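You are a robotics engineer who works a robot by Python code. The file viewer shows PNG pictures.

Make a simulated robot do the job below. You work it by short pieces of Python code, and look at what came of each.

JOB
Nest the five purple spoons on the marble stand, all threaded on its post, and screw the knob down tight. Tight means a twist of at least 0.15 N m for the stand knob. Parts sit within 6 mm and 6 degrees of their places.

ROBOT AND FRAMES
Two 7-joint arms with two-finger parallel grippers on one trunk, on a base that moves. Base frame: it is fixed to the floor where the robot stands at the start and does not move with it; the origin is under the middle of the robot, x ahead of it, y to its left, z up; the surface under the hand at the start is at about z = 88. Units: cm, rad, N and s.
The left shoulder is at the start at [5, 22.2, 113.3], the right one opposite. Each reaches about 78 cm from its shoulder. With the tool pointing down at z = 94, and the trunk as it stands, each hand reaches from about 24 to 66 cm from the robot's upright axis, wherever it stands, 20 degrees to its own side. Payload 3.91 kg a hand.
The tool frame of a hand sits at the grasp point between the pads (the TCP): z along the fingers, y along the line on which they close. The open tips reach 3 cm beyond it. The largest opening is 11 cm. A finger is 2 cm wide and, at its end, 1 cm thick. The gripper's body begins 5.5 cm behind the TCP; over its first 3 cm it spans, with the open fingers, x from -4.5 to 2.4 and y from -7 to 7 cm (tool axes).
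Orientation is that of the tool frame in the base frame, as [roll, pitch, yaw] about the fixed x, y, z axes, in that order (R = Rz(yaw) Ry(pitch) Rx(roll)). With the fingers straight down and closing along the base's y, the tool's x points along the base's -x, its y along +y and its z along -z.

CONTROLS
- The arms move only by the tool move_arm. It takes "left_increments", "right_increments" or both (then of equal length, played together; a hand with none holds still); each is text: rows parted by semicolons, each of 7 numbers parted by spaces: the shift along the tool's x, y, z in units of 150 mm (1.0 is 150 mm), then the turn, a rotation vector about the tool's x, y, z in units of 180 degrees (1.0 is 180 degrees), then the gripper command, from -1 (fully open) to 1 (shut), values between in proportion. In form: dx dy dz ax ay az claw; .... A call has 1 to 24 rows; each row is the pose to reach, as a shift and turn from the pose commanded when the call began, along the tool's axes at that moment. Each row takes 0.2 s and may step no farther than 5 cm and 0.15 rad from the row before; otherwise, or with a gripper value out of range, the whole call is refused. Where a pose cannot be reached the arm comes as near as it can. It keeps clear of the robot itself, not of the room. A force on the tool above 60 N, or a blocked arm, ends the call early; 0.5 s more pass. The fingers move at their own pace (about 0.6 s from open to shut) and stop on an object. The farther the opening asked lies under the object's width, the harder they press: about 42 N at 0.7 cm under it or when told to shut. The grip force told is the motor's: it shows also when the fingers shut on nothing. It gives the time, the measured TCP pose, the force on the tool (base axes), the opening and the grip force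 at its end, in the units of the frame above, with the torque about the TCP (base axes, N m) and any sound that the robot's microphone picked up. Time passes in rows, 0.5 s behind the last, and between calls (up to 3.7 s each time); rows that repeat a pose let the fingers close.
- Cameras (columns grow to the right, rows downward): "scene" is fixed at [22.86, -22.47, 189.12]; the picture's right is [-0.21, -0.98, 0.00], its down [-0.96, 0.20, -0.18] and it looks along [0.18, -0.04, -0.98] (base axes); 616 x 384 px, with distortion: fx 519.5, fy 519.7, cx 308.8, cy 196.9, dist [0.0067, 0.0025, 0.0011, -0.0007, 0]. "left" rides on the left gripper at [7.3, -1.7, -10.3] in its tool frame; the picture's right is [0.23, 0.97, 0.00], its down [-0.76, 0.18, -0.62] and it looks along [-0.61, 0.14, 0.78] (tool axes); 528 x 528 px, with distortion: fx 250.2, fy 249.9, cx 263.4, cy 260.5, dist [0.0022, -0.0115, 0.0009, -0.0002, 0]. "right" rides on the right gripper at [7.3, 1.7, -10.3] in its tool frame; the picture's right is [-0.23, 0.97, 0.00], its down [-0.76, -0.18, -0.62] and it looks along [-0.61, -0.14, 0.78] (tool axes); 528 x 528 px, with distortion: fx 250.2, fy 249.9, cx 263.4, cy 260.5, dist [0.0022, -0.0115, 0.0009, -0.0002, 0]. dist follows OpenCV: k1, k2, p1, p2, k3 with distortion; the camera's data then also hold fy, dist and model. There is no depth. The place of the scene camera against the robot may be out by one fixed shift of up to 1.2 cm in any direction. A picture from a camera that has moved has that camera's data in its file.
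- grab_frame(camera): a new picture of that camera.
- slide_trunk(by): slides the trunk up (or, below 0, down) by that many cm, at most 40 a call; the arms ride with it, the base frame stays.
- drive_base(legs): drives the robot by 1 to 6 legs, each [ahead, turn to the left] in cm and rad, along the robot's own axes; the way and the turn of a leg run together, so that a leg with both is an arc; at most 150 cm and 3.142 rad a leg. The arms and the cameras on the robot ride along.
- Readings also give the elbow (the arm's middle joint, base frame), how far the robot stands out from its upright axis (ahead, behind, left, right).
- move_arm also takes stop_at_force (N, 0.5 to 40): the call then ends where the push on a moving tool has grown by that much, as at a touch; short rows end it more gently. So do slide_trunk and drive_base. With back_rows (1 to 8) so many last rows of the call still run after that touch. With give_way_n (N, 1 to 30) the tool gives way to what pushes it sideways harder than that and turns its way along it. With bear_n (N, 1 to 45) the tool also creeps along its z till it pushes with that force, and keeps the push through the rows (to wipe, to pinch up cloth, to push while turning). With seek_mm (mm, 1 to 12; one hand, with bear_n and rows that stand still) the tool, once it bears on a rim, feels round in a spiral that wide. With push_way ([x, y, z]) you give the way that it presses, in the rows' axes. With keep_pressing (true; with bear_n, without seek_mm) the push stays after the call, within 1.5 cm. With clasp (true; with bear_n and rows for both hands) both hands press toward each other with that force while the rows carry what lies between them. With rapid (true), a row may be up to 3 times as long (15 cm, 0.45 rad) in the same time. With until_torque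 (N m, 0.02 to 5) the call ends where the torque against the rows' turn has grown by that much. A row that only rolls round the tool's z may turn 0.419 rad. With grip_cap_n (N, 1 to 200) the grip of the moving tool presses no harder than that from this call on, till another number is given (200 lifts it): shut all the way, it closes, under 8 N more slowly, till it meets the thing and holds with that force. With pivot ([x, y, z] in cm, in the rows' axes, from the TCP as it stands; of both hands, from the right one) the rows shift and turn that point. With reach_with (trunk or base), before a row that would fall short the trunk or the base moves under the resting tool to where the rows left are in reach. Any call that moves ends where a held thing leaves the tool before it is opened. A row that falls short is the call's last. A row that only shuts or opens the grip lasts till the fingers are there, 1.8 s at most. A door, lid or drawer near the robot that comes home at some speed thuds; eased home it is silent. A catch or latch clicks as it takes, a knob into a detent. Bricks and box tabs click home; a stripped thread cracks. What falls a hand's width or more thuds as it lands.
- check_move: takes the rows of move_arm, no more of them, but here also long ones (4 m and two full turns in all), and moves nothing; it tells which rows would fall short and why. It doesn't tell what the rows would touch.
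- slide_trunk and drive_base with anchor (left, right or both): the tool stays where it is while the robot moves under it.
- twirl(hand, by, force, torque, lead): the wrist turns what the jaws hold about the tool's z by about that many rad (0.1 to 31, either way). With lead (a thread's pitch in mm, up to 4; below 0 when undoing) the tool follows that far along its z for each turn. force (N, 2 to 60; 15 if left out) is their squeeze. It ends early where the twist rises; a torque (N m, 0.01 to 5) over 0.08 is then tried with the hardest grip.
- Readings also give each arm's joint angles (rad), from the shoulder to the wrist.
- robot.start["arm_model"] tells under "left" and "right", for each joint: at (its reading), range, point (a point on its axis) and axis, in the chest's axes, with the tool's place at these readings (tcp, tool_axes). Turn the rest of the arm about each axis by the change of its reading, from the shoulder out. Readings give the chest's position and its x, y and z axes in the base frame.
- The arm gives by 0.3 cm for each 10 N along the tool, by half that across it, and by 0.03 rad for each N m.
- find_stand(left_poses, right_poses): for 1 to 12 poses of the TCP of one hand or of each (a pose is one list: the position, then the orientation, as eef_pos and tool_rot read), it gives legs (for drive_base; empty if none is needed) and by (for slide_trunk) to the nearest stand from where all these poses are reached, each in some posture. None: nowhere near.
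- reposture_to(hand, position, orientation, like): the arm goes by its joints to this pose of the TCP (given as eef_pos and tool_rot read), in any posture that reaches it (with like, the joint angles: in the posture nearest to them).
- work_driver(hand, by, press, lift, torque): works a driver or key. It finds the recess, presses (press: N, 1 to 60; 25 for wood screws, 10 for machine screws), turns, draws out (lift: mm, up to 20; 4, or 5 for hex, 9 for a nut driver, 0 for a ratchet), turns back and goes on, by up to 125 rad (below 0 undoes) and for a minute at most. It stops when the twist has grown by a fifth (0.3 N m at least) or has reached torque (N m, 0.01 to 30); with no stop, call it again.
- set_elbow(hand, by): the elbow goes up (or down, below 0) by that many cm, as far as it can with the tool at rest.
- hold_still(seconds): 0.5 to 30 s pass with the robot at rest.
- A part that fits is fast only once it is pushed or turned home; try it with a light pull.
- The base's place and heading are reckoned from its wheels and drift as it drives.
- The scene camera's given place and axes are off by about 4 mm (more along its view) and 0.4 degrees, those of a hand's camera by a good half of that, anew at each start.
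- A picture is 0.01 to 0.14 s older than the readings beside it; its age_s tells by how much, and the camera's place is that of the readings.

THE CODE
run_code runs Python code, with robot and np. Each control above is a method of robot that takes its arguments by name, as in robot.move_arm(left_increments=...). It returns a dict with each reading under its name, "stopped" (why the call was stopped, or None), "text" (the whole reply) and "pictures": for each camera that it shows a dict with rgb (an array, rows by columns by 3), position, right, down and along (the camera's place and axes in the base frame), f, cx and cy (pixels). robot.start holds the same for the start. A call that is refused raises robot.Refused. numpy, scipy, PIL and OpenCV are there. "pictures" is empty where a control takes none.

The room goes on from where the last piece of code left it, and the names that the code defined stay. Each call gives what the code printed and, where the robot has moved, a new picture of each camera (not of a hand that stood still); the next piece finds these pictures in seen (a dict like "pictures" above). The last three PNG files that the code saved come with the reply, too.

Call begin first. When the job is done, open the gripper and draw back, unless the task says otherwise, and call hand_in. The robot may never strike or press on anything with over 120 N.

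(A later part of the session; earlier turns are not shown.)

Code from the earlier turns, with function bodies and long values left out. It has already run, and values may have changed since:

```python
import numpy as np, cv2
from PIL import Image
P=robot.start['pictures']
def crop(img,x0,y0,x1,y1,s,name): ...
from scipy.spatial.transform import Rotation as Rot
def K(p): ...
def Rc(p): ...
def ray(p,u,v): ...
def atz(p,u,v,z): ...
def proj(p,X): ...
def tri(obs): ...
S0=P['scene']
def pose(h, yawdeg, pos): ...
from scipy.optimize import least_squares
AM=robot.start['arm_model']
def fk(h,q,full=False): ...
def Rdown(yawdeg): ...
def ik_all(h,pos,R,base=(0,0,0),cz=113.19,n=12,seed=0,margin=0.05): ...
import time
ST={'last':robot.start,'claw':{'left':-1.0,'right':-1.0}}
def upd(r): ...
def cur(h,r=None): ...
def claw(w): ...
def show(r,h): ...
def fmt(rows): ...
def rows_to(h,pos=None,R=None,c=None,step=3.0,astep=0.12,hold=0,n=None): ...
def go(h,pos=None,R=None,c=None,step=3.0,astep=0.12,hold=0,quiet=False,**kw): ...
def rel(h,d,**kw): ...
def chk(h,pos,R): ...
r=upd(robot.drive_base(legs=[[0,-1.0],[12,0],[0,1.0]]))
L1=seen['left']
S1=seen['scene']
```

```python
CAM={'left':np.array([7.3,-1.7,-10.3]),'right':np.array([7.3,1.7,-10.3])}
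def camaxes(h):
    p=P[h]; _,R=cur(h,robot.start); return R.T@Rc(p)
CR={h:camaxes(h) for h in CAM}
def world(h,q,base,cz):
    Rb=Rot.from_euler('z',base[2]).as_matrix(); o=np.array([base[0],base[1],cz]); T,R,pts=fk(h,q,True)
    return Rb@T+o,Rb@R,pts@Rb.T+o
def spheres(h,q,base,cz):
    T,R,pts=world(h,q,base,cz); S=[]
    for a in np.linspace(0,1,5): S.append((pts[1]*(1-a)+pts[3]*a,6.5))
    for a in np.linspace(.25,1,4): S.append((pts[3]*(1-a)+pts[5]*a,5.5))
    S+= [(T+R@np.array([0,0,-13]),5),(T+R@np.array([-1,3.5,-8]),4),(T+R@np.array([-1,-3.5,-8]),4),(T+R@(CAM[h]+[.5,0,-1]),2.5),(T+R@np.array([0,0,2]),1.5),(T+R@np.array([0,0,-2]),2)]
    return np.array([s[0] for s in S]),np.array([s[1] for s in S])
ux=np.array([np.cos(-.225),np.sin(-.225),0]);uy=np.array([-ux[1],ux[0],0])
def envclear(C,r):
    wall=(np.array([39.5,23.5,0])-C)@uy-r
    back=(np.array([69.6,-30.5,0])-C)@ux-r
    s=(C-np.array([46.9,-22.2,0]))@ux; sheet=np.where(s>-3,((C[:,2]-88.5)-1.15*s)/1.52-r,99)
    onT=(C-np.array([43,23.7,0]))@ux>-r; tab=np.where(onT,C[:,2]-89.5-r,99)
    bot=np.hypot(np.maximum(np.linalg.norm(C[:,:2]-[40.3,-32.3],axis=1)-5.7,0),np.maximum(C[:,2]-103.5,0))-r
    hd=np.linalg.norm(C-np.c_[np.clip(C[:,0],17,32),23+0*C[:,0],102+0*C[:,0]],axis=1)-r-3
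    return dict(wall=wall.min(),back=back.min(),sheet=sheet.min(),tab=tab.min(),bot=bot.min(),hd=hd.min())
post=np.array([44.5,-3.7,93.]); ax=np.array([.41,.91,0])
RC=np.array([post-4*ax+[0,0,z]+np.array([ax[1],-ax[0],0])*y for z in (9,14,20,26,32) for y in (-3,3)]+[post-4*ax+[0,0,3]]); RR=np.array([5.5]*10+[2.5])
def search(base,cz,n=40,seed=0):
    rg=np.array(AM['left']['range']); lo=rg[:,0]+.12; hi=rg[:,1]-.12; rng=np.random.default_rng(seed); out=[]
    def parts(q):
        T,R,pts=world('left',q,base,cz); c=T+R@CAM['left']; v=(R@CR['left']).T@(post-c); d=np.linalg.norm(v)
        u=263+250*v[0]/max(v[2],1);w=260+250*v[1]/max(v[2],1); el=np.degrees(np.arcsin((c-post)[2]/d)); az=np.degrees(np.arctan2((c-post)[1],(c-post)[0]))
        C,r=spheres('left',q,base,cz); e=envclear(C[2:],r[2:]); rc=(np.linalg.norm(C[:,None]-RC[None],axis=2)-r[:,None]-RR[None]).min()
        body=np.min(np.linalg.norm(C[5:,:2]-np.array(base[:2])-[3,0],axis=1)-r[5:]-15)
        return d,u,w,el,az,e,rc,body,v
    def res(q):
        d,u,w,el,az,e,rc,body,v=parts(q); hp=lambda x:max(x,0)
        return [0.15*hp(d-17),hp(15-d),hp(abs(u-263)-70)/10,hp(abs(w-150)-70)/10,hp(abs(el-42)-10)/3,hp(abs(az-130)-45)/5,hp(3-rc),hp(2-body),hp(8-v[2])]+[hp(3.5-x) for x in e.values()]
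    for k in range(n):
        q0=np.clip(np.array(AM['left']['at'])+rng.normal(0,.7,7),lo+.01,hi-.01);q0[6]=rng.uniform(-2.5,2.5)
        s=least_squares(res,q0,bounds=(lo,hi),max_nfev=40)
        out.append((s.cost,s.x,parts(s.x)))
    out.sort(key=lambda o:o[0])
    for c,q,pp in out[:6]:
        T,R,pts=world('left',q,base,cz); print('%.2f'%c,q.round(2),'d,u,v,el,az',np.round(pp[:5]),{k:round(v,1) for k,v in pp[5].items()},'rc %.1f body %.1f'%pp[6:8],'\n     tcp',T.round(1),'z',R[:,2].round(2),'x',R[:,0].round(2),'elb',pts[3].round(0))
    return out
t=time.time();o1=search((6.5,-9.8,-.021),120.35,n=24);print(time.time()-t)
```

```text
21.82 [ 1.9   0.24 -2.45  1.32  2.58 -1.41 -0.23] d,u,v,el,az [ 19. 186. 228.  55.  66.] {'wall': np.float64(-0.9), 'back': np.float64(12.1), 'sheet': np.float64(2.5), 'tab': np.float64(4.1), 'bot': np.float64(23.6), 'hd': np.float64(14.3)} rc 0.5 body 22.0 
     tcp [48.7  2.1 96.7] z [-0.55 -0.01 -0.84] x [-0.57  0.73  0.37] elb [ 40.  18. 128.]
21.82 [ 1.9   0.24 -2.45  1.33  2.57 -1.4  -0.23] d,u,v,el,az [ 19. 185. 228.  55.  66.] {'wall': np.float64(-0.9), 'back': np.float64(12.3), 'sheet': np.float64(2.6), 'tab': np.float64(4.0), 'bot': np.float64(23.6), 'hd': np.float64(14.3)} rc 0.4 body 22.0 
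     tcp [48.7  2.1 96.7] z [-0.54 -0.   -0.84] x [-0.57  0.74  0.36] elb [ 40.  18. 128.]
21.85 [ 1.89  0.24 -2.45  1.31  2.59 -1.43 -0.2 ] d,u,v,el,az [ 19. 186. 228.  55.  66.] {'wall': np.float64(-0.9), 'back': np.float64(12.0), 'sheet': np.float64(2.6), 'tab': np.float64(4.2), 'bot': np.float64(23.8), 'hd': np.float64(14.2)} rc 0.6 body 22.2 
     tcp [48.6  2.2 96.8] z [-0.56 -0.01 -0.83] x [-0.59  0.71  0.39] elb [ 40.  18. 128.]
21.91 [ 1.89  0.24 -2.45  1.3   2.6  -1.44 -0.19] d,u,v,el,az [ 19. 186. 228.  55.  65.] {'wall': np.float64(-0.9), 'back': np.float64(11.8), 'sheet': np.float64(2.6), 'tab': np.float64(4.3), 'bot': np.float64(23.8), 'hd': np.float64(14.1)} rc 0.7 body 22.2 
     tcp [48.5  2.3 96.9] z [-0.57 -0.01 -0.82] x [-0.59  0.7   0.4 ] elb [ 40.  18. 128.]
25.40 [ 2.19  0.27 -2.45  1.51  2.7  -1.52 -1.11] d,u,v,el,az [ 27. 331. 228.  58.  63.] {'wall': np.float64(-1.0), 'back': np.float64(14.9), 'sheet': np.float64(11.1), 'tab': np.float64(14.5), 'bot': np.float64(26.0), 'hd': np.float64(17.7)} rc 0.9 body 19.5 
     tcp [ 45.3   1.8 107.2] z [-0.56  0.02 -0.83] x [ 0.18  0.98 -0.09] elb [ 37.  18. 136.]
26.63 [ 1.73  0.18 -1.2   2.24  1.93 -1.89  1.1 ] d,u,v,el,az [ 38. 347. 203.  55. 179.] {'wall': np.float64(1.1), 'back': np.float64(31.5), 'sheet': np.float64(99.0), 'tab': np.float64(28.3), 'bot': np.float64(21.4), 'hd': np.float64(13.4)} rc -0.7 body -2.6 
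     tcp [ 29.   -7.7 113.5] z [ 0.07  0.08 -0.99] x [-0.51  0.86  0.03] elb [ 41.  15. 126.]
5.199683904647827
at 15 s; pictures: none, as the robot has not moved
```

```python
for base in [(3,-18,0),(2,-22,0),(2,-22,0.2),(5,-22,-0.15)]:
    Rb=Rot.from_euler('z',base[2]).as_matrix(); sh=(Rb@[5,-22.2,0])[:2]+base[:2]
    print('BASE',base,'right dist s5,s1,stand,post',[round(np.linalg.norm(sh-p),1) for p in ([52.5,-62.7],[58,-37.7],[43,-7.3],[44.5,-3.7])])
    import io,contextlib
    b=io.StringIO()
    with contextlib.redirect_stdout(b): o=search(base,120.35,n=24)
    ls=b.getvalue().replace('np.float64','').split('\n'); print('\n'.join(ls[0:2]+ls[6:8]+ls[10:12]))
```

```text
BASE (3, -18, 0) right dist s5,s1,stand,post [np.float64(49.9), np.float64(50.1), np.float64(48.0), np.float64(51.6)]
3.37 [ 1.83  0.45 -2.45  1.16  2.61 -1.52 -0.26] d,u,v,el,az [ 20. 192. 222.  52.  76.] {'wall': (1.8), 'back': (13.8), 'sheet': (3.9), 'tab': (4.3), 'bot': (25.8), 'hd': (15.2)} rc 2.3 body 26.5 
     tcp [47.5  3.1 96.8] z [-0.57 -0.2  -0.8 ] x [-0.73  0.57  0.38] elb [ 35.  16. 126.]
3.40 [ 1.84  0.45 -2.44  1.18  2.59 -1.51 -0.27] d,u,v,el,az [ 20. 191. 222.  52.  76.] {'wall': (1.8), 'back': (14.0), 'sheet': (3.9), 'tab': (4.1), 'bot': (25.7), 'hd': (15.3)} rc 2.2 body 26.5 
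     tcp [47.6  3.1 96.8] z [-0.56 -0.19 -0.81] x [-0.73  0.59  0.36] elb [ 35.  16. 126.]
3.53 [ 1.83  0.46 -2.44  1.17  2.59 -1.52 -0.25] d,u,v,el,az [ 20. 191. 222.  52.  76.] {'wall': (1.7), 'back': (13.9), 'sheet': (3.9), 'tab': (4.1), 'bot': (25.7), 'hd': (15.1)} rc 2.2 body 26.5 
     tcp [47.5  3.1 96.7] z [-0.56 -0.2  -0.8 ] x [-0.73  0.57  0.37] elb [ 35.  16. 126.]
BASE (2, -22, 0) right dist s5,s1,stand,post [np.float64(49.1), np.float64(51.4), np.float64(51.6), np.float64(55.2)]
0.17 [ 1.79  0.57 -2.45  1.11  2.66 -1.55 -0.19] d,u,v,el,az [ 19. 193. 220.  51.  83.] {'wall': (3.2), 'back': (15.7), 'sheet': (4.7), 'tab': (3.4), 'bot': (26.7), 'hd': (13.5)} rc 2.9 body 28.6 
     tcp [46.3  3.1 96. ] z [-0.56 -0.34 -0.75] x [-0.81  0.4   0.43] elb [ 32.  15. 124.]
2.21 [ 1.45  0.63 -1.83  0.9   2.31 -1.87 -0.1 ] d,u,v,el,az [ 19. 193. 222.  45.  77.] {'wall': (2.2), 'back': (14.2), 'sheet': (3.3), 'tab': (3.3), 'bot': (28.1), 'hd': (6.7)} rc 4.3 body 29.5 
     tcp [46.6  3.7 95.6] z [-0.65 -0.39 -0.66] x [-0.75  0.46  0.47] elb [ 32.  16. 117.]
2.34 [ 1.28  0.66 -1.51  0.93  2.24 -1.89 -0.01] d,u,v,el,az [ 18. 234. 223.  46.  78.] {'wall': (2.0), 'back': (14.8), 'sheet': (2.8), 'tab': (3.4), 'bot': (25.4), 'hd': (3.4)} rc 3.0 body 29.1 
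     tcp [46.3  1.  95.6] z [-0.63 -0.52 -0.58] x [-0.78  0.46  0.42] elb [ 31.  17. 113.]
BASE (2, -22, 0.2) right dist s5,s1,stand,post [np.float64(45.8), np.float64(47.0), np.float64(47.6), np.float64(51.3)]
0.00 [ 1.58  0.39 -2.01  0.9   2.5  -1.47 -0.13] d,u,v,el,az [ 17. 237. 150.  52.  85.] {'wall': (3.5), 'back': (17.7), 'sheet': (4.0), 'tab': (3.5), 'bot': (25.7), 'hd': (9.5)} rc 3.0 body 26.8 
     tcp [49.3  0.6 96.1] z [-0.31 -0.53 -0.79] x [-0.94  0.29  0.17] elb [ 28.  16. 120.]
0.00 [ 1.28  0.4  -1.29  0.89  1.9  -1.73  0.03] d,u,v,el,az [ 17. 233. 157.  51.  85.] {'wall': (3.5), 'back': (17.5), 'sheet': (4.0), 'tab': (3.5), 'bot': (25.9), 'hd': (3.5)} rc 3.0 body 26.3 
     tcp [49.   0.8 96.1] z [-0.34 -0.52 -0.79] x [-0.93  0.31  0.19] elb [ 27.  16. 113.]
0.00 [ 1.29  0.41 -1.27  0.92  1.83 -1.71  0.02] d,u,v,el,az [ 17. 222. 146.  52.  85.] {'wall': (3.5), 'back': (17.6), 'sheet': (4.2), 'tab': (3.5), 'bot': (26.4), 'hd': (3.5)} rc 3.0 body 26.2 
     tcp [49.6  1.1 96.1] z [-0.3  -0.47 -0.83] x [-0.93  0.32  0.15] elb [ 27.  16. 113.]
BASE (5, -22, -0.15) right dist s5,s1,stand,post [np.float64(49.3), np.float64(51.8), np.float64(52.2), np.float64(55.8)]
8.31 [ 1.86  0.83 -2.45  1.37  2.48 -1.55 -0.14] d,u,v,el,az [ 19. 191. 224.  52.  72.] {'wall': (0.5), 'back': (12.9), 'sheet': (3.1), 'tab': (3.5), 'bot': (25.8), 'hd': (14.7)} rc 2.3 body 28.5 
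     tcp [47.2  2.8 96. ] z [-0.64 -0.23 -0.73] x [-0.72  0.51  0.47] elb [ 37.  17. 125.]
8.31 [ 1.86  0.83 -2.45  1.37  2.48 -1.56 -0.14] d,u,v,el,az [ 19. 191. 224.  52.  72.] {'wall': (0.5), 'back': (12.9), 'sheet': (3.1), 'tab': (3.5), 'bot': (25.8), 'hd': (14.7)} rc 2.3 body 28.5 
     tcp [47.2  2.8 96. ] z [-0.64 -0.23 -0.73] x [-0.72  0.51  0.47] elb [ 37.  17. 125.]
17.60 [ 1.22  0.96 -1.44  1.3   2.1  -1.89  0.11] d,u,v,el,az [ 18. 203. 224.  49.  71.] {'wall': (-1.5), 'back': (12.6), 'sheet': (2.4), 'tab': (3.2), 'bot': (26.0), 'hd': (3.4)} rc 2.5 body 27.8 
     tcp [46.9  2.2 95.5] z [-0.68 -0.31 -0.66] x [-0.71  0.5   0.5 ] elb [ 34.  20. 114.]
at 15 s; pictures: none, as the robot has not moved
```

```python
def ik_near(h,pos,R,q0,base,cz,w=0.02):
    rg=np.array(AM[h]['range']); lo=rg[:,0]+.03; hi=rg[:,1]-.03
    def res(q):
        T,Rt,_=world(h,q,base,cz); return np.r_[T-pos,20*Rot.from_matrix(Rt.T@R).as_rotvec(),w*(q-q0)]
    s=least_squares(res,np.clip(q0,lo+.01,hi-.01),bounds=(lo,hi)); return s.x,np.linalg.norm(s.fun[:6])
for base in [(1,-24,0.35),(0,-25,0.45),(2,-24,0.3)]:
    Rb=Rot.from_euler('z',base[2]).as_matrix(); sh=(Rb@[5,-22.2,0])[:2]+base[:2]
    print('BASE',base,'right dist s5,s1,stand,post',[float(round(np.linalg.norm(sh-p),1)) for p in ([52.5,-62.7],[58,-37.7],[43,-7.3],[44.5,-3.7])])
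    b=io.StringIO()
    with contextlib.redirect_stdout(b): o=search(base,120.35,n=24)
    ls=b.getvalue().replace('np.float64','').split('\n'); print('\n'.join(ls[0:2]+ls[6:8]+ls[10:12]))
    for nm,pos,yaw in [('s5',(52.5,-62.7,93.5),167),('s1',(58,-37.7,93.5),167),('s1h',(55,-37.7,110),167),('st',(43,-7.3,94),246),('sth',(43,-7.3,108),246),('kn',(37,-21,92),200)]:
        q,e=ik_near('right',np.array(pos),Rdown(yaw),np.array([1.1,.9,-1.2,1.3,1.5,-1.5,.5]),base,120.35)
        C,r=spheres('right',q,base,120.35); print('   ',nm,q.round(2),'err %.2f'%e,'bottle %.1f'%envclear(C,r)['bot'],'elb',C[4].round(0))
```

```text
BASE (1, -24, 0.35) right dist s5,s1,stand,post [43.8, 45.0, 46.5, 50.3]
0.00 [ 1.06  0.16 -0.61  0.91  1.19 -1.86  0.11] d,u,v,el,az [ 17. 220. 141.  52. 104.] {'wall': (3.5), 'back': (22.6), 'sheet': (8.7), 'tab': (3.5), 'bot': (27.0), 'hd': (3.5)} rc 3.1 body 22.7 
     tcp [48.2  2.  96.2] z [-0.1  -0.51 -0.85] x [-0.99  0.08  0.07] elb [ 22.  11. 107.]
0.00 [ 1.12 -0.04 -0.25  0.68  0.81 -1.89 -0.36] d,u,v,el,az [ 17. 222.  80.  49.  88.] {'wall': (3.5), 'back': (19.5), 'sheet': (3.5), 'tab': (4.7), 'bot': (26.8), 'hd': (8.5)} rc 3.0 body 21.5 
     tcp [51.7  0.9 97.4] z [-0.05 -0.55 -0.84] x [-0.94  0.31 -0.14] elb [ 25.   6. 109.]
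0.01 [ 1.21  0.14 -0.88  0.67  1.44 -1.78 -0.92] d,u,v,el,az [ 18. 193. 178.  32.  85.] {'wall': (3.5), 'back': (19.1), 'sheet': (4.0), 'tab': (3.5), 'bot': (26.4), 'hd': (5.8)} rc 2.9 body 23.5 
     tcp [49.6  1.1 96.1] z [-0.16 -0.53 -0.83] x [-0.55  0.75 -0.38] elb [ 24.  11. 111.]
    s5 [ 1.02  1.56 -1.27  1.56  1.57 -1.32  0.58] err 0.00 bottle 19.3 elb [ 26. -70. 120.]
    s1 [ 1.15  0.93 -1.21  1.49  1.32 -1.57  1.09] err 0.00 bottle 2.6 elb [ 38. -58. 113.]
    s1h [ 1.45  0.98 -1.11  1.64  1.52 -1.93  1.21] err 0.00 bottle 9.4 elb [ 38. -59. 119.]
    st [ 1.29  0.16 -1.43  1.41  1.28 -1.62  0.42] err 0.00 bottle 2.3 elb [ 41. -36. 112.]
    sth [ 1.53  0.15 -1.3   1.42  1.49 -1.83  0.46] err 0.00 bottle 9.8 elb [ 42. -35. 120.]
    kn [ 1.05  0.6  -1.33  2.05  1.16 -1.7   1.38] err 0.00 bottle -1.3 elb [ 40. -50. 108.]
BASE (0, -25, 0.45) right dist s5,s1,stand,post [43.2, 44.1, 45.8, 49.5]
0.00 [ 0.72  0.08 -0.24  1.35  0.88 -1.68  0.63] d,u,v,el,az [ 16. 251.  91.  49. 133.] {'wall': (3.9), 'back': (27.7), 'sheet': (99.0), 'tab': (3.5), 'bot': (28.6), 'hd': (3.5)} rc 3.1 body 17.8 
     tcp [46.2  4.1 96.1] z [ 0.38 -0.52 -0.77] x [-0.8  -0.6   0.01] elb [13.  8. 99.]
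0.00 [ 1.53 -0.01 -1.93  0.45  2.33 -1.4  -0.25] d,u,v,el,az [ 16. 193.  80.  52.  96.] {'wall': (4.6), 'back': (21.2), 'sheet': (3.5), 'tab': (3.5), 'bot': (26.9), 'hd': (11.5)} rc 3.2 body 22.5 
     tcp [50.9  2.4 96.3] z [ 0.   -0.43 -0.9 ] x [-0.99  0.13 -0.07] elb [ 22.   8. 118.]
0.00 [ 0.59 -0.05 -0.01  1.52  0.71 -1.71  0.83] d,u,v,el,az [ 17. 294.  80.  50. 136.] {'wall': (4.1), 'back': (29.1), 'sheet': (99.0), 'tab': (4.4), 'bot': (28.6), 'hd': (3.5)} rc 3.0 body 14.3 
     tcp [45.1  5.2 96.8] z [ 0.52 -0.5  -0.69] x [-0.58 -0.8   0.14] elb [12.  4. 97.]
    s5 [ 1.03  1.69 -1.36  1.59  1.63 -1.25  0.57] err 0.00 bottle 19.3 elb [ 26. -70. 122.]
    s1 [ 1.11  1.06 -1.19  1.54  1.35 -1.54  1.12] err 0.00 bottle 2.6 elb [ 38. -59. 114.]
    s1h [ 1.42  1.1  -1.08  1.68  1.54 -1.93  1.23] err 0.00 bottle 9.4 elb [ 39. -59. 119.]
    st [ 1.28  0.27 -1.41  1.46  1.28 -1.62  0.45] err 0.00 bottle 2.2 elb [ 42. -36. 112.]
    sth [ 1.52  0.26 -1.28  1.46  1.49 -1.84  0.49] err 0.00 bottle 9.5 elb [ 43. -35. 120.]
    kn [ 1.03  0.69 -1.3   2.09  1.17 -1.69  1.41] err 0.00 bottle -1.3 elb [ 41. -50. 108.]
BASE (2, -24, 0.3) right dist s5,s1,stand,post [43.5, 45.1, 47.0, 50.7]
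0.00 [ 1.52  0.25 -1.91  0.71  2.46 -1.48 -0.2 ] d,u,v,el,az [ 16. 249. 118.  52.  86.] {'wall': (3.5), 'back': (18.6), 'sheet': (3.7), 'tab': (3.5), 'bot': (25.4), 'hd': (9.6)} rc 3.0 body 25.6 
     tcp [50.5 -0.1 96.1] z [-0.21 -0.58 -0.79] x [-0.97  0.24  0.08] elb [ 26.  13. 118.]
0.00 [ 1.06  0.21 -0.65  0.89  1.31 -1.81  0.02] d,u,v,el,az [ 16. 247. 106.  52.  91.] {'wall': (3.5), 'back': (20.4), 'sheet': (3.5), 'tab': (3.5), 'bot': (25.7), 'hd': (3.5)} rc 3.0 body 23.4 
     tcp [50.6  0.2 96.1] z [-0.11 -0.58 -0.81] x [-0.99  0.17  0.01] elb [ 24.  11. 107.]
0.01 [ 1.31  0.18 -1.22  0.57  1.76 -1.83 -0.26] d,u,v,el,az [ 18. 226. 157.  49.  85.] {'wall': (3.5), 'back': (17.4), 'sheet': (3.7), 'tab': (3.5), 'bot': (26.1), 'hd': (7.5)} rc 3.0 body 24.5 
     tcp [49.2  0.9 96.1] z [-0.33 -0.51 -0.79] x [-0.91  0.4   0.12] elb [ 27.  11. 113.]
    s5 [ 1.02  1.5  -1.25  1.57  1.53 -1.35  0.59] err 0.00 bottle 19.3 elb [ 26. -71. 119.]
    s1 [ 1.16  0.87 -1.22  1.49  1.31 -1.58  1.1 ] err 0.00 bottle 2.6 elb [ 38. -59. 113.]
    s1h [ 1.46  0.91 -1.13  1.64  1.52 -1.93  1.23] err 0.00 bottle 9.4 elb [ 39. -59. 119.]
    st [ 1.29  0.1  -1.44  1.39  1.28 -1.61  0.42] err 0.00 bottle 2.3 elb [ 41. -36. 112.]
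    sth [ 1.54  0.08 -1.31  1.4   1.49 -1.82  0.45] err 0.00 bottle 9.9 elb [ 42. -35. 120.]
    kn [ 1.06  0.53 -1.35  2.04  1.15 -1.71  1.38] err 0.00 bottle -1.3 elb [ 40. -50. 108.]
at 15 s; pictures: none, as the robot has not moved
```

```python
r=upd(robot.drive_base(legs=[[-10,0],[0,-1.25],[15.3,0],[0,1.62]])); print(r['text'])
```

```text
clock: 24.4
left_eef_pos: [47.29, -11.07, 119.31]
left_tool_rot: [-3.141, 0.001, -2.815]
left_wrist_force: [-0.2, 0.5, -0.8]
left_torque: [0.01, -0.05, 0.02]
left_grip_width: 10.97
left_grasp_force: 0.0
left_joint angles: [1.782, 0.0, -1.232, 1.058, 1.597, -1.965, 1.101]
left_elbow: [26.94, 5.91, 127.07]
right_eef_pos: [36.12, -50.66, 122.21]
right_tool_rot: [3.136, 0.004, -2.812]
right_wrist_force: [0.9, 0.6, 0.0]
right_torque: [-0.02, 0.0, -0.03]
right_grip_width: 11.01
right_grasp_force: 0.0
right_joint angles: [0.529, 2.089, 0.002, 2.126, 2.274, -1.772, 0.482]
right_elbow: [15.98, -70.08, 134.19]
trunk travel left (down, up): [-44.5, 3.7]
robot x, y, heading: [1.15, -24.52, 0.324]
stands out: [52.4, 29.3, 29.3, 55.4]
chest position: [1.19, -24.09, 120.29]
chest axes: [[0.9479, 0.3184, -0.0001], [-0.3184, 0.9479, -0.0002], [0.0001, 0.0003, 1.0]]
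at 24 s; pictures: scene, right, left
```

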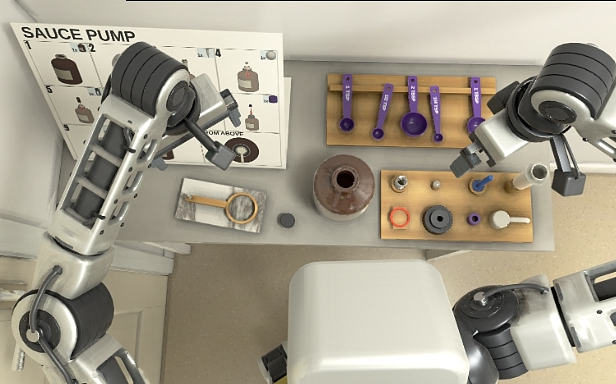

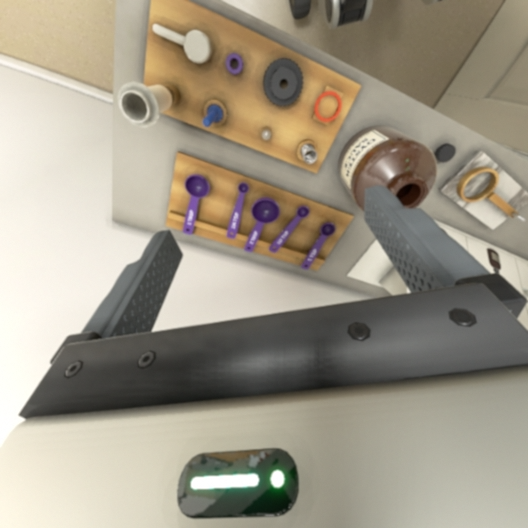

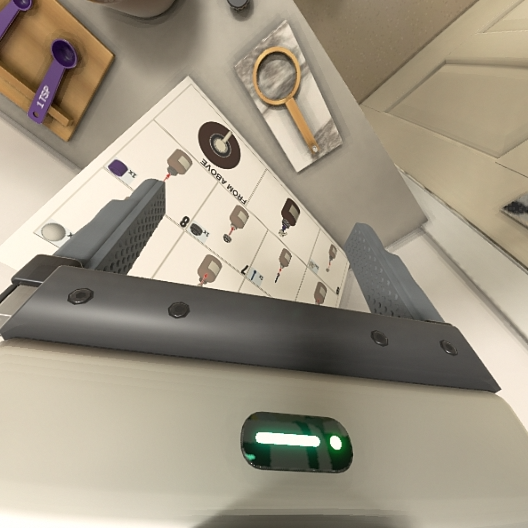

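```python
def base_now():
    r=ST['last']; c=r['chest position']; a=r['chest axes'][0]; return (c[0],c[1],np.arctan2(a[1],a[0])),c[2]
def clear(h):
    b,cz=base_now(); C,r=spheres(h,np.array(ST['last'][h+'_joint angles']),b,cz); return {k:round(float(v),1) for k,v in envclear(C[2:],r[2:]).items()}
def snap(h):
    return robot.grab_frame(camera=h)['pictures'][h]
L2=seen['left']; print(atz(L2,315,149,93),atz(L2,277,76,91))
V={}
r=go('left',[42,-5,103],Rdown(190)); print(clear('left')); V['L_a']=snap('left')
print(V['L_a']['position'])
Image.fromarray(V['L_a']['rgb']).resize((1056,1056),Image.BICUBIC).save('a.png')
```

```text
[45.091 -4.229 93.   ] [ 41.077 -13.103  91.   ]
left pos [42.07, -5.24, 103.05] rot [-3.136, 0.003, -2.965] F [-0.1, 0.1, 0.5] T [-0.01, 0.0, -0.03] w 10.97 gf 0.0 
   q [1.585, 0.389, -1.534, 1.627, 1.585, -1.607, 1.089] elb [22.76, 16.26, 120.77] chest z 120.39 stopped None
   >> ["left joints allow a turn about the tool's z of: [4.014, -1.92]"]
{'wall': 4.1, 'back': 26.3, 'sheet': 99.0, 'tab': 10.1, 'bot': 15.9, 'hd': 10.5}
[ 34.97  -8.05 113.33]
at 26 s; pictures: scene, left, a.png
```

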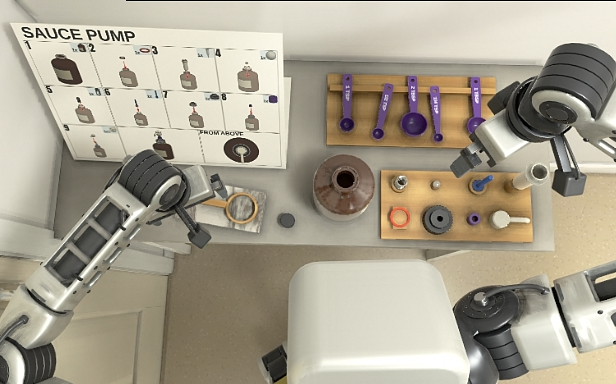

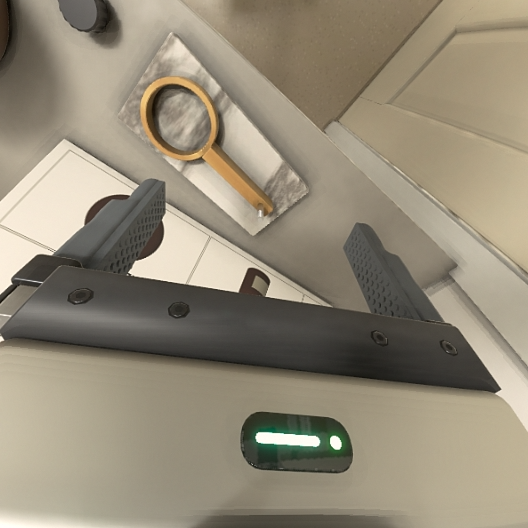

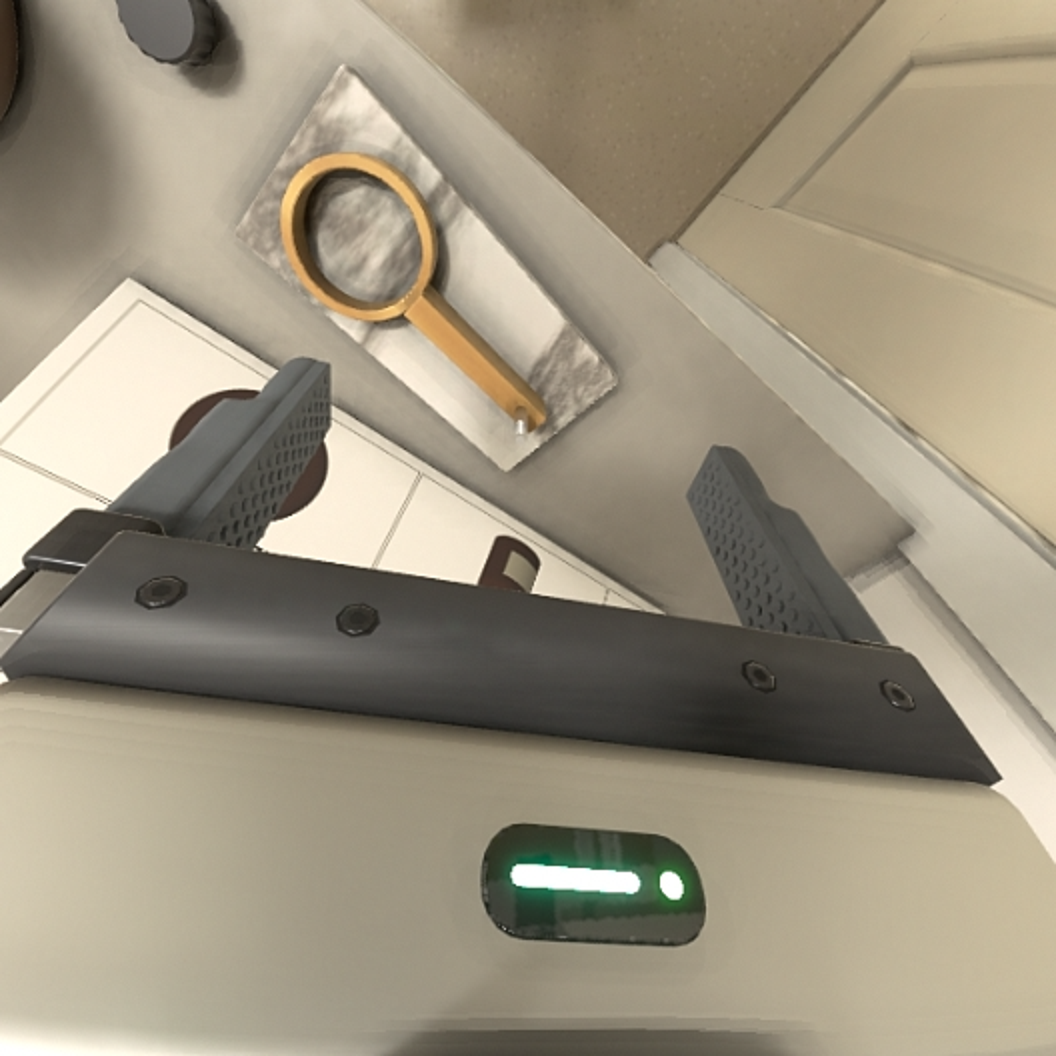

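```python
r=go('left',[44.5,-6.5,96.5],Rdown(240)); print(clear('left')); V['L_b']=snap('left')
def zoom(p,X,half=40,s=10,name=None,marks=None,grid=True,uv=None):
    u,v=proj(p,X)[0] if uv is None else uv; x0=int(round(u))-half; y0=int(round(v))-half
    im=np.array(Image.fromarray(p['rgb']).crop((x0,y0,x0+2*half,y0+2*half)).resize((2*half*s,2*half*s),Image.BICUBIC))
    if grid:
        g=10 if half<=60 else 20
        for k in range(-(-x0//g)*g,x0+2*half,g):
            xx=int((k-x0+.5)*s); cv2.line(im,(xx,0),(xx,8),(255,0,0),1); cv2.putText(im,str(k),(xx-12,20),0,.4,(255,0,0),1)
        for k in range(-(-y0//g)*g,y0+2*half,g):
            yy=int((k-y0+.5)*s); cv2.line(im,(0,yy),(8,yy),(255,0,0),1); cv2.putText(im,str(k),(10,yy+4),0,.4,(255,0,0),1)
    for M,col in (marks or []):
        for a,b in proj(p,M): cv2.circle(im,(int((a-x0+.5)*s),int((b-y0+.5)*s)),1,col,-1)
    print('zoom',name,'x0,y0,s',x0,y0,s)
    if name: Image.fromarray(im).save(name)
    return im
_=zoom(V['L_a'],[45,-4.2,92],30,14,'a.png');_=zoom(V['L_b'],[45,-4.2,92],30,14,'b.png');_=zoom(V['L_b'],[42,-11,90],110,5,'c.png')
```

```text
left pos [44.35, -6.57, 96.45] rot [3.141, 0.001, -2.097] F [-0.5, 0.2, -0.4] T [-0.01, 0.01, 0.0] w 10.97 gf 0.0 
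   q [1.459, 0.293, -1.593, 1.47, 1.47, -1.508, 1.902] elb [24.28, 14.06, 117.54] chest z 120.89 stopped None
   >> ["left joints allow a turn about the tool's z of: [4.887, -1.047]"]
{'wall': 6.2, 'back': 22.3, 'sheet': 8.3, 'tab': 3.5, 'bot': 10.9, 'hd': 8.5}
zoom a.png x0,y0,s 230 178 14
zoom b.png x0,y0,s 234 206 14
zoom c.png x0,y0,s 169 2 5
at 28 s; pictures: scene, left, a.png, b.png, c.png
```

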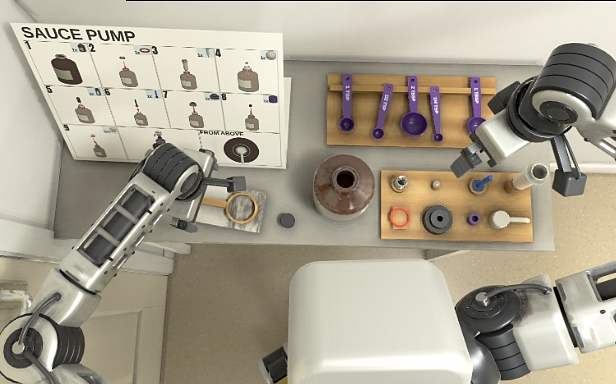

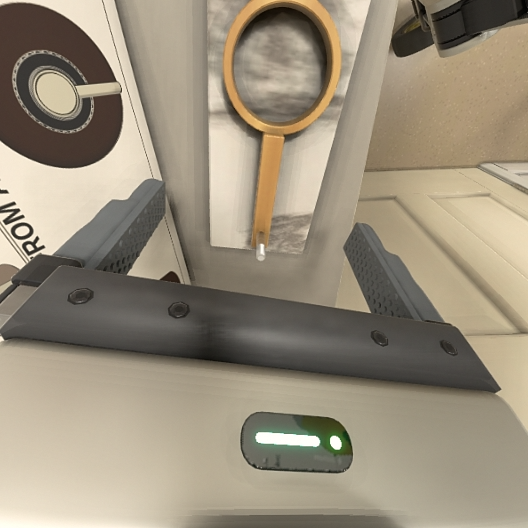

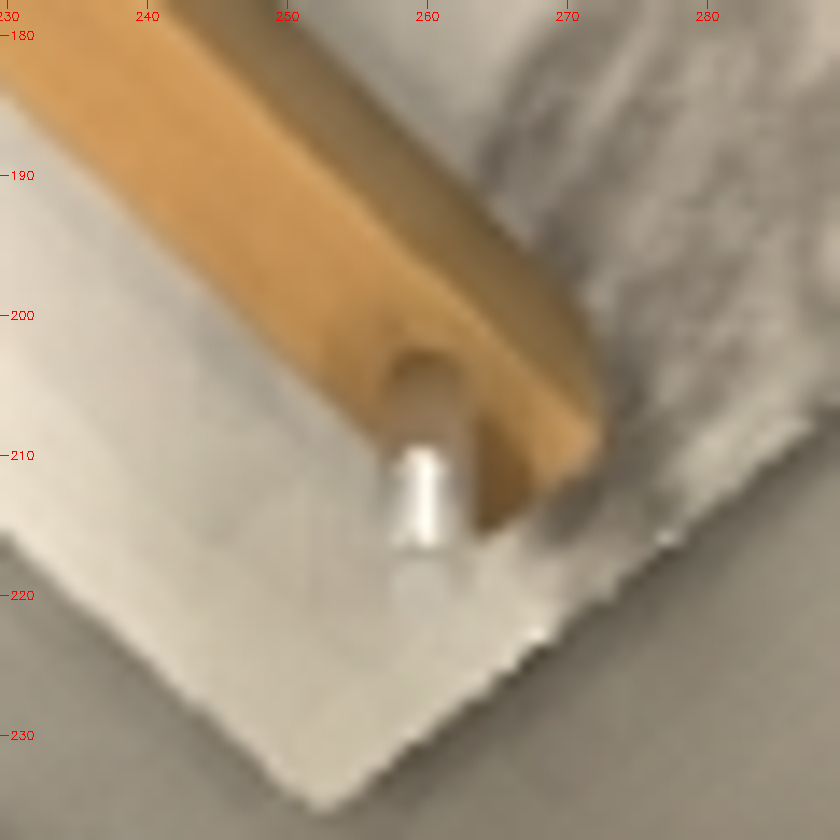

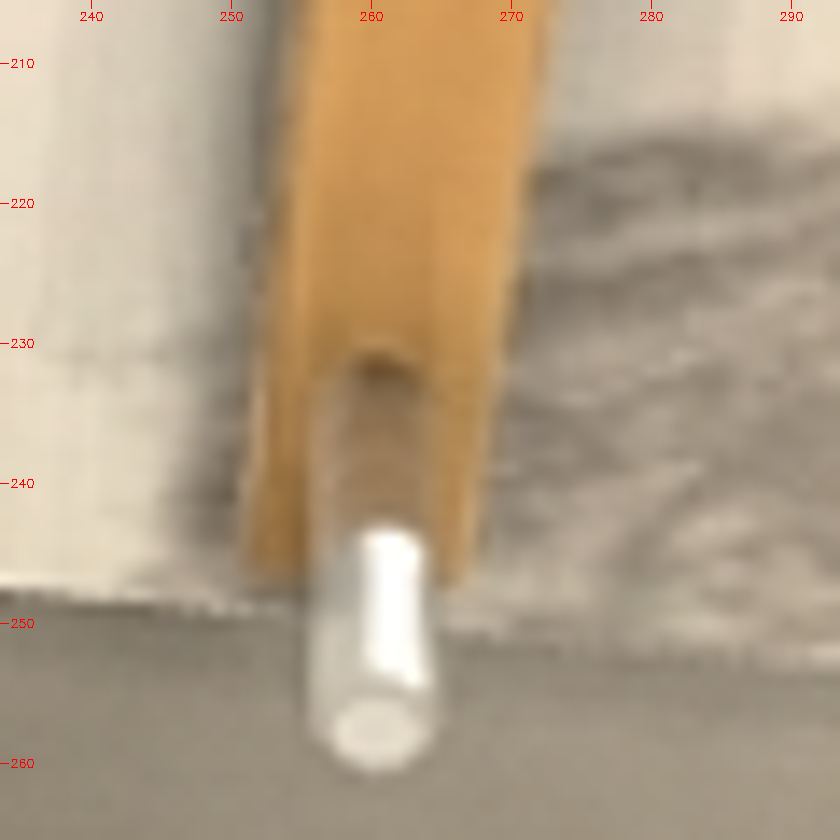

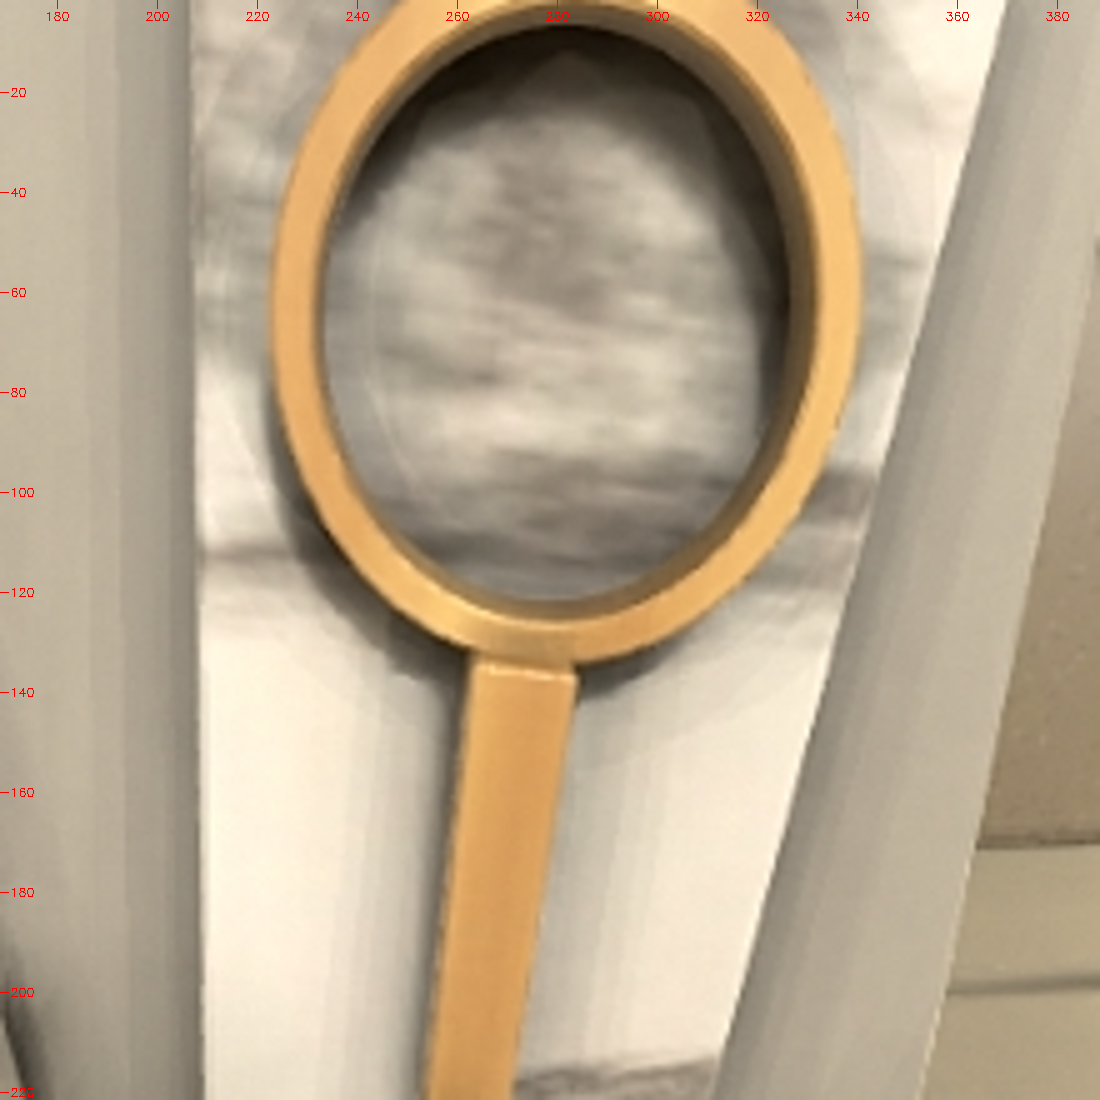

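```python
print('top',tri([(V['L_a'],259.8,218.8),(V['L_b'],260.4,257.8)]))
print('foot',tri([(V['L_a'],260,205),(V['L_b'],260.2,234)]))
print('bar end corner',tri([(V['L_a'],272.5,209.5),(V['L_b'],266.8,247.6)]))
print('bar start corner',tri([(V['L_a'],213,146.5),(V['L_b'],284,137.3)]))
print('slab corner',tri([(V['L_a'],252.5,235.7),(V['L_b'],211,245)]),tri([(V['L_a'],310,193),(V['L_b'],306,253)]))
post=np.array([45.1,-4.2,93.5])
RC=np.array([post-4*ax+[0,0,z]+np.array([ax[1],-ax[0],0])*y for z in (8,13,19,25,31) for y in (-3,3)]+[post-4*ax+[0,0,2]]); 
def search2(azt,elt,dmax=19,n=16,seed=0,umax=90):
    base,cz=base_now(); qc=np.array(ST['last']['left_joint angles'])
    rg=np.array(AM['left']['range']); lo=rg[:,0]+.12; hi=rg[:,1]-.12; rng=np.random.default_rng(seed); out=[]
    def parts(q):
        T,R,pts=world('left',q,base,cz); c=T+R@CAM['left']; v=(R@CR['left']).T@(post-c); d=np.linalg.norm(v)
        u=263+250*v[0]/max(v[2],1);w=260+250*v[1]/max(v[2],1); el=np.degrees(np.arcsin((c-post)[2]/d)); az=np.degrees(np.arctan2((c-post)[1],(c-post)[0]))%360
        C,r=spheres('left',q,base,cz); e=envclear(C[2:],r[2:]); rc=(np.linalg.norm(C[:,None]-RC[None],axis=2)-r[:,None]-RR[None]).min()
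        body=np.min(np.linalg.norm(C[5:,:2]-np.array(base[:2])-[3,0],axis=1)-r[5:]-15)
        return d,u,w,el,az,e,rc,body,v
    def res(q):
        d,u,w,el,az,e,rc,body,v=parts(q); hp=lambda x:max(x,0)
        return [0.3*hp(d-dmax),hp(15-d),hp(abs(u-263)-umax)/10,hp(abs(w-130)-50)/10,(el-elt)/8,(az-azt)/15,hp(4-rc),hp(2-body),hp(8-v[2])]+[hp(4-x) for x in e.values()]+list(0.2*(q-qc))
    for k in range(n):
        q0=np.clip(qc+rng.normal(0,.5,7),lo+.01,hi-.01);q0[6]=rng.uniform(-1.5,2.5)
        s=least_squares(res,q0,bounds=(lo,hi),max_nfev=50)
        out.append((s.cost,s.x,parts(s.x)))
    out.sort(key=lambda o:o[0]); lastq=None
    for c,q,pp in out[:8]:
        if lastq is not None and np.abs(q-lastq).max()<.15: continue
        lastq=q
        T,R,pts=world('left',q,base,cz); print('%.2f'%c,q.round(2),'d,u,v,el,az',np.round(pp[:5]),{k:round(float(v),1) for k,v in pp[5].items()},'rc %.1f body %.1f'%pp[6:8],'\n     tcp',T.round(1),'z',R[:,2].round(2),'x',R[:,0].round(2),'elb',pts[3].round(0))
    return out
o=search2(135,35); print(); o2=search2(155,30)
```

```text
top (array([45.201, -4.097, 94.052]), [0.158, 0.158])
foot (array([45.255, -4.094, 91.215]), [0.133, 0.133])
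bar end corner (array([45.14 , -2.831, 91.33 ]), [0.109, 0.109])
bar start corner (array([42.025, -9.783, 90.606]), [0.082, 0.082])
slab corner (array([49.979, -3.099, 89.32 ]), [0.116, 0.116]) (array([42.587,  0.125, 89.578]), [0.125, 0.125])
2.20 [ 1.79  0.4  -2.45  2.39  0.25 -1.24 -0.44] d,u,v,el,az [ 20. 354.  80.  34. 164.] {'wall': 3.8, 'back': 38.6, 'sheet': 99.0, 'tab': 99.0, 'bot': 17.3, 'hd': 13.5} rc 3.6 body 4.1 
     tcp [32.9 -4.7 93.5] z [ 0.71  0.01 -0.71] x [0.61 0.5  0.62] elb [ 22.  17. 125.]
2.47 [ 1.31  0.45 -1.32  1.06  1.76 -1.56 -0.05] d,u,v,el,az [ 19. 172. 181.  42. 108.] {'wall': 3.3, 'back': 24.1, 'sheet': 99.0, 'tab': 3.9, 'bot': 27.7, 'hd': 3.9} rc 3.6 body 26.4 
     tcp [47.2  4.1 96.7] z [-0.1  -0.43 -0.9 ] x [-0.96  0.29 -0.03] elb [ 21.  18. 114.]
2.97 [ 1.38  0.47 -1.52  1.05  1.99 -1.32 -0.1 ] d,u,v,el,az [ 17. 186. 132.  41. 105.] {'wall': 3.0, 'back': 23.0, 'sheet': 4.7, 'tab': 3.6, 'bot': 27.5, 'hd': 5.2} rc 3.8 body 26.7 
     tcp [49.4  2.7 96.3] z [ 0.02 -0.53 -0.85] x [-0.97  0.21 -0.15] elb [ 21.  18. 116.]
5.29 [ 0.23  0.95 -0.4   2.19  1.08 -0.93  2.05] d,u,v,el,az [ 23. 264.  79.  41. 153.] {'wall': 3.6, 'back': 37.7, 'sheet': 99.0, 'tab': 5.6, 'bot': 29.8, 'hd': 1.4} rc 6.1 body 19.6 
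     tcp [36.2  5.9 97.9] z [ 0.68 -0.37 -0.63] x [-0.1  -0.9   0.43] elb [ -3.  23. 104.]
5.45 [ 1.41  0.46 -1.88  2.35  0.55 -1.57 -0.5 ] d,u,v,el,az [ 21. 357.  79.  37. 175.] {'wall': 3.1, 'back': 38.0, 'sheet': 99.0, 'tab': 99.0, 'bot': 12.8, 'hd': 5.4} rc 2.7 body 1.4 
     tcp [32.9 -8.7 95.8] z [ 0.61  0.1  -0.79] x [0.42 0.8  0.43] elb [ 21.  18. 116.]

0.21 [ 0.15  0.43 -0.16  2.12  0.77 -1.28  1.13] d,u,v,el,az [ 19. 213.  80.  30. 161.] {'wall': 10.1, 'back': 34.2, 'sheet': 99.0, 'tab': 4.0, 'bot': 27.0, 'hd': 3.9} rc 4.9 body 15.3 
     tcp [39.5  5.  96.3] z [ 0.72 -0.29 -0.63] x [-0.48 -0.87 -0.14] elb [ 1. 12. 94.]
0.45 [ 1.68  0.38 -2.44  2.36  0.12 -1.37 -0.39] d,u,v,el,az [ 20. 353.  90.  30. 166.] {'wall': 3.9, 'back': 38.0, 'sheet': 99.0, 'tab': 99.0, 'bot': 17.0, 'hd': 11.3} rc 3.9 body 3.1 
     tcp [33.4 -4.9 92.4] z [ 0.77  0.04 -0.63] x [0.52 0.53 0.67] elb [ 22.  17. 122.]
1.78 [ 0.2   0.93 -0.48  2.27  0.89 -1.03  1.92] d,u,v,el,az [ 22. 175.  92.  32. 168.] {'wall': 4.3, 'back': 39.4, 'sheet': 99.0, 'tab': 99.0, 'bot': 26.8, 'hd': 2.7} rc 6.4 body 14.9 
     tcp [34.   3.6 95.4] z [ 0.63 -0.31 -0.71] x [-0.25 -0.95  0.19] elb [ -3.  22. 103.]
1.99 [ 1.72  0.38 -2.2   2.39  0.46 -1.31 -0.03] d,u,v,el,az [ 21. 355.  79.  32. 172.] {'wall': 4.2, 'back': 37.6, 'sheet': 99.0, 'tab': 3.3, 'bot': 13.8, 'hd': 13.3} rc 2.8 body 1.8 
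     tcp [33.  -9.  95.8] z [ 0.67 -0.01 -0.74] x [0.35 0.89 0.3 ] elb [ 23.  16. 124.]
6.42 [ 1.31  0.48 -1.34  1.08  1.79 -1.53 -0.03] d,u,v,el,az [ 19. 172. 181.  41. 109.] {'wall': 3.0, 'back': 24.6, 'sheet': 99.0, 'tab': 3.7, 'bot': 27.9, 'hd': 3.7} rc 3.7 body 26.6 
     tcp [46.9  4.2 96.4] z [-0.09 -0.45 -0.89] x [-0.96  0.26 -0.03] elb [ 20.  18. 114.]
6.66 [ 1.32  0.5  -1.46  1.09  2.06 -1.28 -0.12] d,u,v,el,az [ 16. 214. 145.  39. 110.] {'wall': 2.5, 'back': 23.8, 'sheet': 99.0, 'tab': 3.5, 'bot': 26.3, 'hd': 3.6} rc 3.4 body 26.8 
     tcp [48.6  1.4 96. ] z [ 0.04 -0.63 -0.78] x [-0.97  0.17 -0.19] elb [ 20.  19. 114.]
at 28 s; pictures: none, as the robot has not moved
```

```python
for z in (95,102,108): print(z,atz(S1,22,292,z),atz(S1,20,370,z),atz(L2,508,208,z))
print(tri([(S0,0,296),(L2,510,208)]))
base,cz=base_now()
qT=o2[0][1]; T,RT,_=world('left',qT,base,cz); print(T,Rot.from_matrix(RT).as_euler('xyz'))
OBS_T,OBS_R,OBS_q=T.copy(),RT.copy(),qT.copy()
r=go('left',[42,-5,106],Rdown(215)); print(clear('left'))
base,cz=base_now()
qA=np.array(r['left_joint angles']); qB,e=ik_near('left',OBS_T+[-1,0,8],OBS_R,qT,base,cz); print(qB,e)
for a in np.linspace(0,1,9):
    q=qA*(1-a)+qB*a; C,rr=spheres('left',q,base,cz); print('%.2f'%a,world('left',q,base,cz)[0].round(0),'elb',C[4].round(0),{k:round(float(v),1) for k,v in envclear(C[2:],rr[2:]).items()})
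```

```text
95 [33.43  27.332 95.   ] [20.269 29.071 95.   ] [35.815 25.429 95.   ]
102 [ 32.644  23.628 102.   ] [ 20.462  25.238 102.   ] [ 36.827  17.212 102.   ]
108 [ 31.97   20.453 108.   ] [ 20.627  21.952 108.   ] [ 37.694  10.169 108.   ]
(array([34.434, 36.119, 86.25 ]), [0.116, 0.116])
[39.506  5.044 96.276] [-2.265  0.143 -2.074]
left pos [42.05, -4.91, 105.9] rot [3.137, 0.002, -2.534] F [-0.4, -0.7, -0.3] T [-0.01, -0.02, -0.02] w 10.97 gf 0.0 
   q [1.602, 0.382, -1.477, 1.606, 1.6, -1.679, 1.513] elb [22.69, 16.53, 122.16] chest z 120.89 stopped None
   >> ["left joints allow a turn about the tool's z of: [4.363, -1.396]"]
{'wall': 4.3, 'back': 25.2, 'sheet': 99.0, 'tab': 13.0, 'bot': 18.4, 'hd': 11.6}
[ 0.32   0.465 -0.12   2.244  0.856 -1.515  1.287] 1.199452238054555e-05
0.00 [ 42.  -5. 106.] elb [ 23.  16. 122.] {'wall': 4.3, 'back': 25.2, 'sheet': 99.0, 'tab': 13.0, 'bot': 18.4, 'hd': 11.6}
0.12 [ 42.  -8. 105.] elb [ 22.  16. 118.] {'wall': 4.1, 'back': 25.9, 'sheet': 99.0, 'tab': 12.2, 'bot': 16.5, 'hd': 7.6}
0.25 [ 41.  -9. 105.] elb [ 21.  17. 114.] {'wall': 4.3, 'back': 26.7, 'sheet': 99.0, 'tab': 12.1, 'bot': 15.4, 'hd': 3.8}
0.38 [ 41. -10. 105.] elb [ 20.  17. 110.] {'wall': 4.7, 'back': 27.7, 'sheet': 99.0, 'tab': 12.5, 'bot': 14.7, 'hd': 0.6}
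0.50 [ 41.  -9. 106.] elb [ 18.  16. 106.] {'wall': 5.4, 'back': 28.8, 'sheet': 99.0, 'tab': 13.0, 'bot': 15.3, 'hd': -1.6}
0.62 [ 41.  -7. 106.] elb [ 15.  16. 103.] {'wall': 6.3, 'back': 30.2, 'sheet': 99.0, 'tab': 13.3, 'bot': 17.3, 'hd': -2.1}
0.75 [ 41.  -4. 106.] elb [ 12.  15. 100.] {'wall': 7.5, 'back': 31.1, 'sheet': 99.0, 'tab': 13.2, 'bot': 20.4, 'hd': -0.2}
0.88 [ 40.   0. 105.] elb [ 8. 15. 98.] {'wall': 8.9, 'back': 32.6, 'sheet': 99.0, 'tab': 12.8, 'bot': 24.6, 'hd': 2.0}
1.00 [ 39.   5. 104.] elb [ 4. 14. 96.] {'wall': 10.4, 'back': 35.2, 'sheet': 99.0, 'tab': 12.0, 'bot': 28.4, 'hd': 3.2}
at 30 s; pictures: scene, left
```

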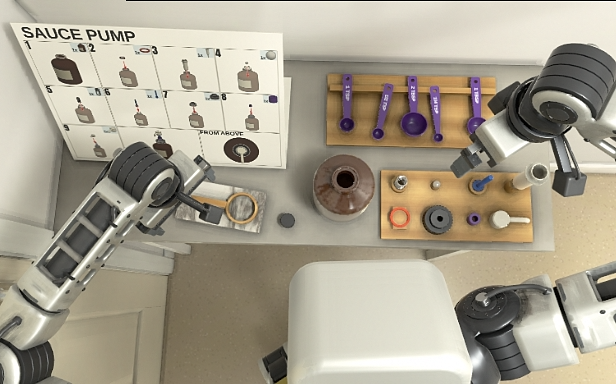

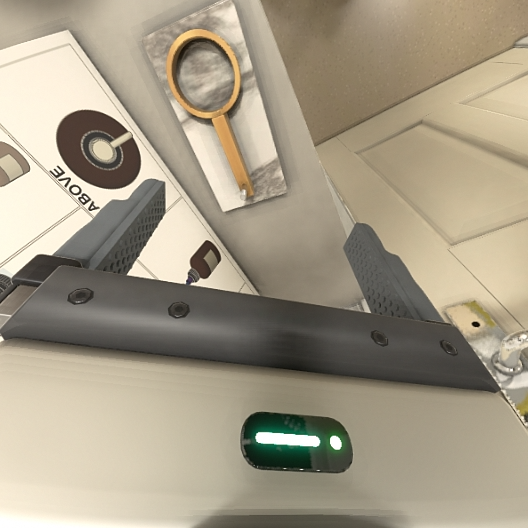

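```python
def pathclear(qa,qb,n=9,h='left'):
    out=[]
    for a in np.linspace(0,1,n):
        C,rr=spheres(h,qa*(1-a)+qb*a,base,cz); out.append(min(envclear(C[2:],rr[2:]).values()))
    return np.array(out)
qB,e=ik_near('left',OBS_T+[-3,-3,8],OBS_R,qT,base,cz)
def res(q):
    T,R,pts=world('left',q,base,cz)
    return np.r_[np.maximum(3.5-pathclear(qA,q),0),np.maximum(3.5-pathclear(q,qB),0),0.5*(q-(qA+qB)/2),max(0,107-T[2])]
s=least_squares(res,(qA+qB)/2); qM=s.x; print(qM,qB); print(pathclear(qA,qM),pathclear(qM,qB)); TM,RM,pts=world('left',qM,base,cz); print(TM,pts[3])
```

```text
[ 0.87   0.153 -0.82   1.991  1.193 -1.611  1.435] [ 0.274  0.43  -0.161  2.359  0.783 -1.554  1.357]
[4.296 4.852 5.526 5.949 4.626 3.778 3.499 3.81  3.756] [3.756 4.012 3.579 3.497 3.852 4.598 4.998 5.166 5.303]
[ 36.622 -21.01  107.   ] [ 20.245   8.881 102.831]
at 30 s; pictures: none, as the robot has not moved
```

```python
r=go('left',c=claw(0.3),quiet=True)
def repo(h,pos,R,like):
    r=upd(robot.reposture_to(hand=h,position=[float(x) for x in pos],orientation=[float(x) for x in Rot.from_matrix(R).as_euler('xyz')],like=[float(x) for x in like])); show(r,h); print(clear(h)); return r
r=repo('left',TM,RM,qM)
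```

```text
>> ["left joints allow a turn about the tool's z of: [4.363, -1.396]"]
left pos [36.5, -21.07, 107.11] rot [-2.424, -0.05, -2.82] F [-1.0, -0.1, 0.0] T [0.03, -0.03, 0.01] w 0.38 gf 0.0 
   q [1.15, 0.339, -1.114, 1.988, 1.396, -1.283, 1.524] elb [21.39, 14.43, 109.91] chest z 120.72 stopped None
{'wall': 6.1, 'back': 30.5, 'sheet': 99.0, 'tab': 14.4, 'bot': 3.7, 'hd': 1.9}
at 32 s; pictures: scene, left
```

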